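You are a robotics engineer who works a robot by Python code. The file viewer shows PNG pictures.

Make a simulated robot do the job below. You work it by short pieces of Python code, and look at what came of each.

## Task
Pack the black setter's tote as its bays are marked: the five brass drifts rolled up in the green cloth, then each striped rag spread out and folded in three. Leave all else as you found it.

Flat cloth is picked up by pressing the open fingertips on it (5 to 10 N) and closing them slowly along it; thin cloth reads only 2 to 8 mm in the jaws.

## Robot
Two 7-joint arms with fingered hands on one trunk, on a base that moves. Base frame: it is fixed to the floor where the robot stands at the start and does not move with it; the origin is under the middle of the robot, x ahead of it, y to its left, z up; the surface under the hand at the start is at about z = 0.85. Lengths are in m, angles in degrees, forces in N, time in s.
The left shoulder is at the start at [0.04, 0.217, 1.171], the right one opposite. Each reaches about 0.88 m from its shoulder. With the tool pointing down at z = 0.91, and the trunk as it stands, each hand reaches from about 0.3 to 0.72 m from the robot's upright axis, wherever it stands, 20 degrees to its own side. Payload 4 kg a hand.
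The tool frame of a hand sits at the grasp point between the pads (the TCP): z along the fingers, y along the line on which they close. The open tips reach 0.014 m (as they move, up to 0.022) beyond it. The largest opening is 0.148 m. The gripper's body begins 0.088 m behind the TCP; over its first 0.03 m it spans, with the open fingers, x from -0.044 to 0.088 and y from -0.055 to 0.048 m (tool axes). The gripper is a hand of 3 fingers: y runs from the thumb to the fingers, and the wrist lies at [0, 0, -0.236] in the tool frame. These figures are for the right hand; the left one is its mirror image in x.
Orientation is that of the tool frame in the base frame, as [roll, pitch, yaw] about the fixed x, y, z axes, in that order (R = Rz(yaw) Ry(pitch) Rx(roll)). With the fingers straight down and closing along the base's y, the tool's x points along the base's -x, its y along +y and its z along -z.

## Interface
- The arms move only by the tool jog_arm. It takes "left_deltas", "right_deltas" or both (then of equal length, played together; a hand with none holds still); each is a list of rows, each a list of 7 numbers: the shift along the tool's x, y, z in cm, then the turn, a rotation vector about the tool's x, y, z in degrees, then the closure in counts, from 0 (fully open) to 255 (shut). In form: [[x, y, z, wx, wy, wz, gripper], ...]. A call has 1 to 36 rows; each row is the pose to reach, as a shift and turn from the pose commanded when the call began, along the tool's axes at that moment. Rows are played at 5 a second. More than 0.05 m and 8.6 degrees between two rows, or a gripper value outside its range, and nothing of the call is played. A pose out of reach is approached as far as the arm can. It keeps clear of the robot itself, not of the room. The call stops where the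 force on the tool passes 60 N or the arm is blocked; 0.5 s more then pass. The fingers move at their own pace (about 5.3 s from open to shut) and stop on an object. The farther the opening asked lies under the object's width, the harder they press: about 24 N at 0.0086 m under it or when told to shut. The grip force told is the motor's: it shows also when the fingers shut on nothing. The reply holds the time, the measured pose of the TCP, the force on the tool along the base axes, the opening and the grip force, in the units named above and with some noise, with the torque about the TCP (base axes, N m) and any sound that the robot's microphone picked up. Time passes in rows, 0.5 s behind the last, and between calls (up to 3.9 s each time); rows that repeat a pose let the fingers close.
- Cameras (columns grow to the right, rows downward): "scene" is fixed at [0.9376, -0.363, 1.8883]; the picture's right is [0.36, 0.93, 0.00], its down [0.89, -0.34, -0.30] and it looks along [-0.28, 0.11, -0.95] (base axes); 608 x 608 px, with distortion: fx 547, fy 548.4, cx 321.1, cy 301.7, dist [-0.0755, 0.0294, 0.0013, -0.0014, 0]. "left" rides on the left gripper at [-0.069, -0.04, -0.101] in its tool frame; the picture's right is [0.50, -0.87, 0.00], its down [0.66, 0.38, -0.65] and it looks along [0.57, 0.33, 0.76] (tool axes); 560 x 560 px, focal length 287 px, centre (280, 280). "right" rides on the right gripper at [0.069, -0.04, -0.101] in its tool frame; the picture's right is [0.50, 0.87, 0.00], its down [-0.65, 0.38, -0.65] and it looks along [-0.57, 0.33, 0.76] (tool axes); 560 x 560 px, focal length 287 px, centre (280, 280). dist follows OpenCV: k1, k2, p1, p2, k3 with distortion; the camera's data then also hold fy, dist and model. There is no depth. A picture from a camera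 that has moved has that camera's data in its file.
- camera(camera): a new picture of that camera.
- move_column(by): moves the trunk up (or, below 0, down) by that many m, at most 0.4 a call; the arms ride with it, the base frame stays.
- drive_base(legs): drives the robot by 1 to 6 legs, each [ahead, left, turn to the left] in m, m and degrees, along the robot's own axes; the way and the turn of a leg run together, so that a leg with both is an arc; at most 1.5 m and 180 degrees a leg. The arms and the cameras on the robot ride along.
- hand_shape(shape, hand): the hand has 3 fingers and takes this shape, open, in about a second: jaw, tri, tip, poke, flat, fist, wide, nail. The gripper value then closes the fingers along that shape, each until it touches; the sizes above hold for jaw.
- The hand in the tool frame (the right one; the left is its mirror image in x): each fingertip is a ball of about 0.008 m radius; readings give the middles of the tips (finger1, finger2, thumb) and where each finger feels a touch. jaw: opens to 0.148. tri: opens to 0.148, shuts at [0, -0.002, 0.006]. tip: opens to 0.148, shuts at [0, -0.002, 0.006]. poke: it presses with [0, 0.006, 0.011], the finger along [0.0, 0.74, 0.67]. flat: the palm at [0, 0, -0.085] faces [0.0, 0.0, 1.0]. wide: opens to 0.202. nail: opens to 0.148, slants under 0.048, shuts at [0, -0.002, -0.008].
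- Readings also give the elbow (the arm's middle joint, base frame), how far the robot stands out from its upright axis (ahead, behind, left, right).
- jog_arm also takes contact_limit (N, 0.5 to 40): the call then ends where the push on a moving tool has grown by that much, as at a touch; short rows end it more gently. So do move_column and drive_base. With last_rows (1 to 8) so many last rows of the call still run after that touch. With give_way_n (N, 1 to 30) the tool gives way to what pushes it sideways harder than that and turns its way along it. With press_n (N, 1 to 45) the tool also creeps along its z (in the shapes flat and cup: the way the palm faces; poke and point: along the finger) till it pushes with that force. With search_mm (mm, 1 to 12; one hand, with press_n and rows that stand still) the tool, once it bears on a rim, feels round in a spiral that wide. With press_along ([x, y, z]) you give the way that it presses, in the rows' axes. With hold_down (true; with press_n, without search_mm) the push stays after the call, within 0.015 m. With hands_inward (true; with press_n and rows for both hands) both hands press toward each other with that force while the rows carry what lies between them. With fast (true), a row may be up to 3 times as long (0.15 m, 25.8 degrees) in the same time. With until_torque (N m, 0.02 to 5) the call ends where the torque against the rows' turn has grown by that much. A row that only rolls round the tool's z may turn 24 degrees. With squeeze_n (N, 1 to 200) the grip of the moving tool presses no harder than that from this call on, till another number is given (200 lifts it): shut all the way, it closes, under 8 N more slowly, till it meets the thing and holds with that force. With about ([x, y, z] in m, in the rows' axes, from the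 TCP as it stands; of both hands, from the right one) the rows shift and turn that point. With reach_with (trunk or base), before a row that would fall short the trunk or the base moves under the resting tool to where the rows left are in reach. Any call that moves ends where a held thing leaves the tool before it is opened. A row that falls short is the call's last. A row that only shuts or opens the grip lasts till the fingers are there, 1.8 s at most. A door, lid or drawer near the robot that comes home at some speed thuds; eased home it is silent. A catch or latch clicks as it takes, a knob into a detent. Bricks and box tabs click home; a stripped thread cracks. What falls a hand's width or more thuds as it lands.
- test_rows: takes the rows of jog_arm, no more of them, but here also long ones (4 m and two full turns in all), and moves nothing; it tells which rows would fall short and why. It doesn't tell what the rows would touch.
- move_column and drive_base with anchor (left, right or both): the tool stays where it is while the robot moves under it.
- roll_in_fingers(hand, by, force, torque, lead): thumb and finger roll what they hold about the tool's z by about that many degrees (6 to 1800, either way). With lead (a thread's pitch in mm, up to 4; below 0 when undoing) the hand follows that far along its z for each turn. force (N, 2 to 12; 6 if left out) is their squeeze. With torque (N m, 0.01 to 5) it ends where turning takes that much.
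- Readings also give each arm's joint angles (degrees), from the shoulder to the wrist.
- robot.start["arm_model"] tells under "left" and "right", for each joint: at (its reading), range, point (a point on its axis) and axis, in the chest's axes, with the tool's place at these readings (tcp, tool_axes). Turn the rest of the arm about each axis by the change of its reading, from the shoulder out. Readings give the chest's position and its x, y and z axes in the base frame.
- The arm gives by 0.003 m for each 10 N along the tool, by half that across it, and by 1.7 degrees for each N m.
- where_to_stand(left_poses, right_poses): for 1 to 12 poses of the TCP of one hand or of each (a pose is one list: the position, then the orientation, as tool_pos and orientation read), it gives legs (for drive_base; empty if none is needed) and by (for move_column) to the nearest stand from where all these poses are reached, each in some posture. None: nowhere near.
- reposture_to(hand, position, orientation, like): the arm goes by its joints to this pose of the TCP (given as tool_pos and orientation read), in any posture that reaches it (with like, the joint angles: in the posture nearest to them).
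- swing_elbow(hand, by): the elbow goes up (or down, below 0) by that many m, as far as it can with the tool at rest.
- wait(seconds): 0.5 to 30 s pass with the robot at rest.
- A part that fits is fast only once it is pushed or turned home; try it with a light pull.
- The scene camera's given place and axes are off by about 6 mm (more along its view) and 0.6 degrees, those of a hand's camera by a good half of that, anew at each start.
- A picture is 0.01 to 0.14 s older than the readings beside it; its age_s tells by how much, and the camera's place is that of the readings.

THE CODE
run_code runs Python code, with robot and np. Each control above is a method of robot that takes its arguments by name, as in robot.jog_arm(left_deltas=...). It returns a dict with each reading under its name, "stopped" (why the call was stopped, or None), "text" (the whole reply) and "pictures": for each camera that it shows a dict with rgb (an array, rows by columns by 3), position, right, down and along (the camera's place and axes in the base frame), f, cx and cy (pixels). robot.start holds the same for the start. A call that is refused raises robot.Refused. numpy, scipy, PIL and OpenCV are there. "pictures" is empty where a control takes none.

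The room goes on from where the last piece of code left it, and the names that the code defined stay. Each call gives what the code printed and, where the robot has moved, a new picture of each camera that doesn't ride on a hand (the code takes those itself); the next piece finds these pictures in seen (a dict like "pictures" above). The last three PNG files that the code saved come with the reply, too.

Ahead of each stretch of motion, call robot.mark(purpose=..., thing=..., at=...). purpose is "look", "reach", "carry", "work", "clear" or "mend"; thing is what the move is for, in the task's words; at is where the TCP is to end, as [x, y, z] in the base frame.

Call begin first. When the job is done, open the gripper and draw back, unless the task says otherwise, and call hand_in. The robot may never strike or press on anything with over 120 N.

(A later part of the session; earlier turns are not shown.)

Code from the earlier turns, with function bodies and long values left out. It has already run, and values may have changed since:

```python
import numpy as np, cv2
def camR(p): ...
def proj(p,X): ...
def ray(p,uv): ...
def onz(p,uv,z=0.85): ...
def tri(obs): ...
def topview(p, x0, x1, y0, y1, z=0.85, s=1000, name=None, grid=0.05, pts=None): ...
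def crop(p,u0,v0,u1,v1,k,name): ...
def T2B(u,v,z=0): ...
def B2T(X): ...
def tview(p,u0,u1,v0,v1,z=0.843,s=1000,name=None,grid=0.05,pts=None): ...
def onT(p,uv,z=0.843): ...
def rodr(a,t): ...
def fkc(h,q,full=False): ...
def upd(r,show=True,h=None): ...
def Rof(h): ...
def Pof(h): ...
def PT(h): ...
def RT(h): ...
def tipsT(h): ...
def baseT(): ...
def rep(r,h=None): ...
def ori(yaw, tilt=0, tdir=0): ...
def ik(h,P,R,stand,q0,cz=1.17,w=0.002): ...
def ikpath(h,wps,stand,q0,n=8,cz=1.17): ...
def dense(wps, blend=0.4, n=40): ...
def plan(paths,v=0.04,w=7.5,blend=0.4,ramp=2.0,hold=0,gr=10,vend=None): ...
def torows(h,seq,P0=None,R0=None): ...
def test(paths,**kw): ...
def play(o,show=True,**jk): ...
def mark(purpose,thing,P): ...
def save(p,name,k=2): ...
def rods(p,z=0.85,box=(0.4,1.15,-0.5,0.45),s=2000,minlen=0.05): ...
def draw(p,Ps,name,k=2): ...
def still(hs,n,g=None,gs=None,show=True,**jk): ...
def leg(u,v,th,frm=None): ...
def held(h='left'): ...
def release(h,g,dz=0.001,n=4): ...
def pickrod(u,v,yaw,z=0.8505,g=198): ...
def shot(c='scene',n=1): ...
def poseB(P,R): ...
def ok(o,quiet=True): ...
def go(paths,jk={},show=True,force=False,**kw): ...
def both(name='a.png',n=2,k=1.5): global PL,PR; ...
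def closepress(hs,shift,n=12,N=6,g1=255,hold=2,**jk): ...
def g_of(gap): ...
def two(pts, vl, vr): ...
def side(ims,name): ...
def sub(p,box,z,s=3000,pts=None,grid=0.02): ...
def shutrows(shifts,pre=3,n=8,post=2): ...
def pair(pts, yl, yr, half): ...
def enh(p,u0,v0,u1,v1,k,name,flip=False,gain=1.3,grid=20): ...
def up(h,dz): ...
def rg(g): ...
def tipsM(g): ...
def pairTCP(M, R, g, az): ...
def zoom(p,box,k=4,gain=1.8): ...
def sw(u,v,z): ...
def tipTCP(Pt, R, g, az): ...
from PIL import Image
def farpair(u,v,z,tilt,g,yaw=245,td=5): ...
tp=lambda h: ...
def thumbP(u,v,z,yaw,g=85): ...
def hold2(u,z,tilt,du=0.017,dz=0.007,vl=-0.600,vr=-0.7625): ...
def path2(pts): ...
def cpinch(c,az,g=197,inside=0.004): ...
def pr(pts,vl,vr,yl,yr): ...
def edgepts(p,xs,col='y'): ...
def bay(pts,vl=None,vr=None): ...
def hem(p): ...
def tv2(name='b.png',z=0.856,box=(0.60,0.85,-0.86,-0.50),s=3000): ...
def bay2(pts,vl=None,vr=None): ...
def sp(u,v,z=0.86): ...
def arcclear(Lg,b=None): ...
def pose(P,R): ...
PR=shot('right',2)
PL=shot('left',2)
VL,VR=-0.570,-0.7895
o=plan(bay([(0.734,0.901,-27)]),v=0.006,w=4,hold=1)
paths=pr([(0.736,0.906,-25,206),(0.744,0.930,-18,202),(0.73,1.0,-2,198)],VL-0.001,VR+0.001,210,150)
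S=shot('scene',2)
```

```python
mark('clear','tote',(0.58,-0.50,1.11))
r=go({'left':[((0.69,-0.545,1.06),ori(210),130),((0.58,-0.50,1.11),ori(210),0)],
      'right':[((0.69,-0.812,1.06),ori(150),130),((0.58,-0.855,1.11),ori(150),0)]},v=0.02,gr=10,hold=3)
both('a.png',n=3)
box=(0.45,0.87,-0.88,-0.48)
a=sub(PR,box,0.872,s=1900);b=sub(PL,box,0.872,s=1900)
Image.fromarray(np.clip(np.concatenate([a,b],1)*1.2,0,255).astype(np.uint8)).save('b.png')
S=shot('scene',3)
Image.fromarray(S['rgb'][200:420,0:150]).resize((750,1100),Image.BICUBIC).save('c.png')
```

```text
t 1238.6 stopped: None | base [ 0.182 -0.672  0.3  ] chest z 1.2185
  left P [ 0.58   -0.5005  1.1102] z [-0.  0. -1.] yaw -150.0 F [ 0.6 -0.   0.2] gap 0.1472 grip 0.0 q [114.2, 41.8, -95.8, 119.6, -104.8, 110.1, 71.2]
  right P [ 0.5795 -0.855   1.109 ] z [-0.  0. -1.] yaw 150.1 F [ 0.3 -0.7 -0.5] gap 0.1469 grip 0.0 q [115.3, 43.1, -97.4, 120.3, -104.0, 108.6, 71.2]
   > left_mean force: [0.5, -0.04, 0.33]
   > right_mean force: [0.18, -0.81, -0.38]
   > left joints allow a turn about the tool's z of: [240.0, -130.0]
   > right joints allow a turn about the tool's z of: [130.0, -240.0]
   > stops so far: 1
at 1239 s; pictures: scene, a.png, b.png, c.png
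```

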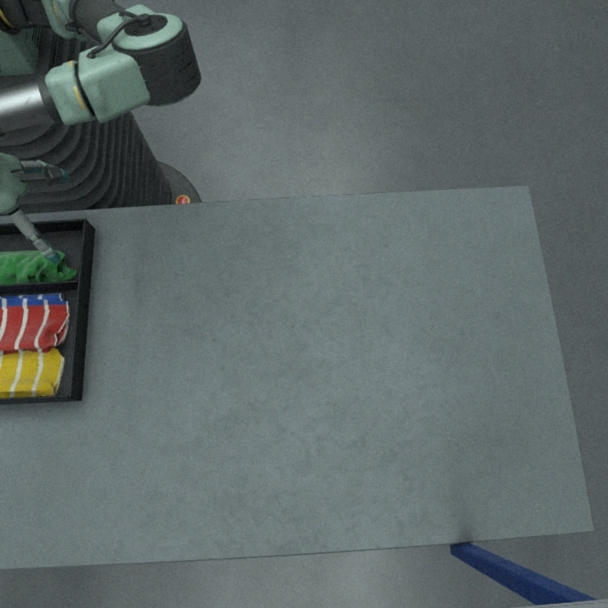

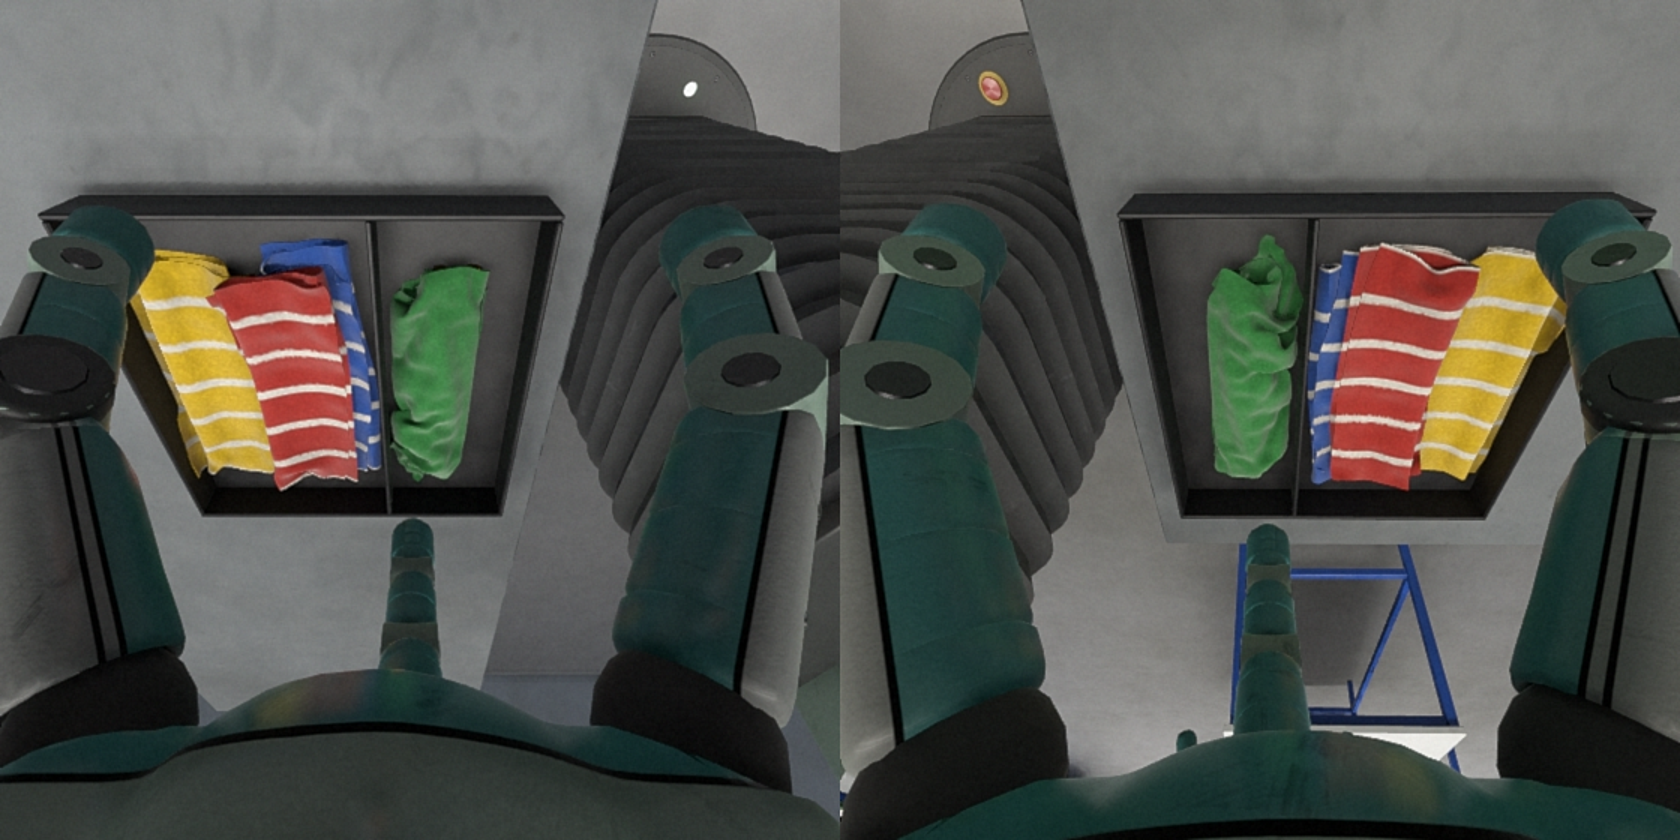

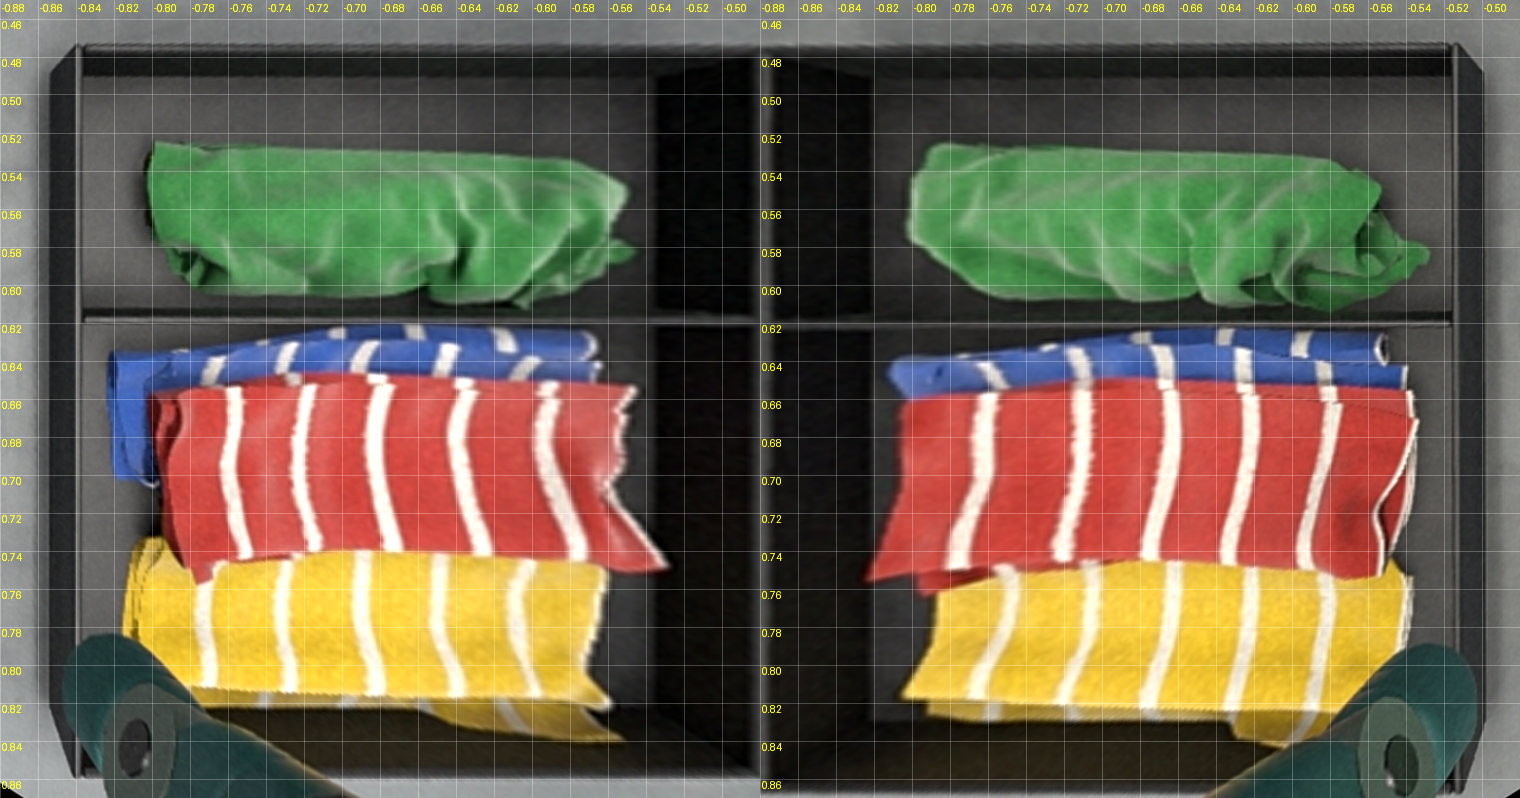

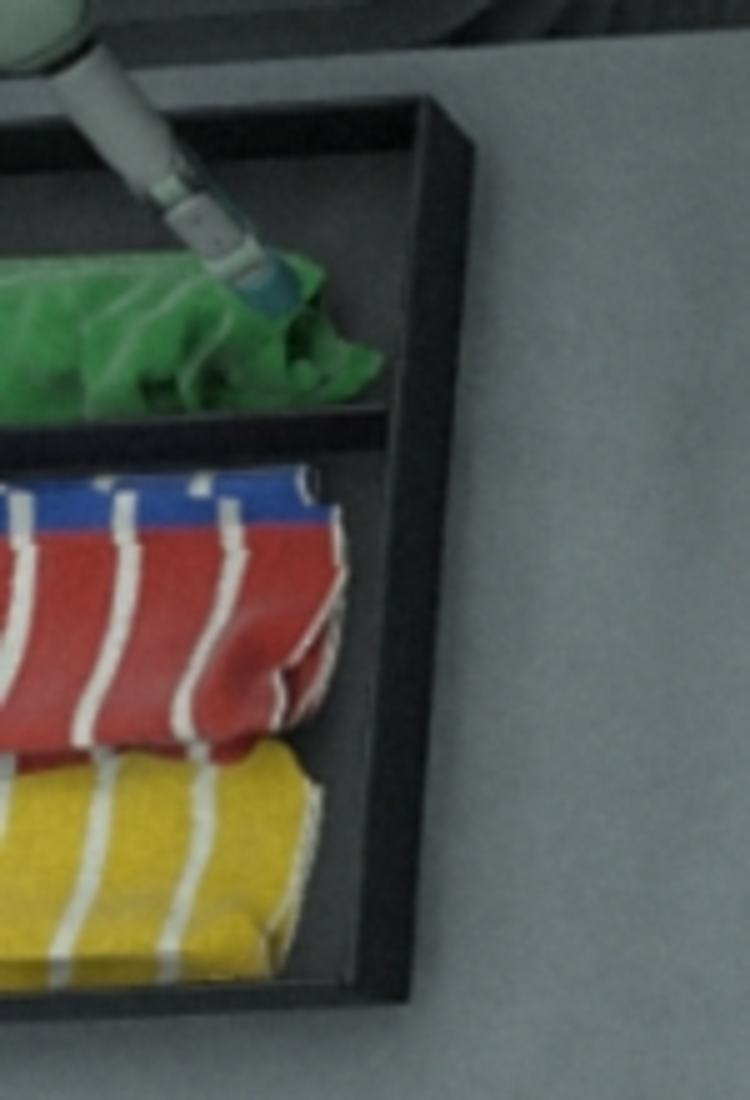

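Request:
hand_in()

```text
Handed in.
```

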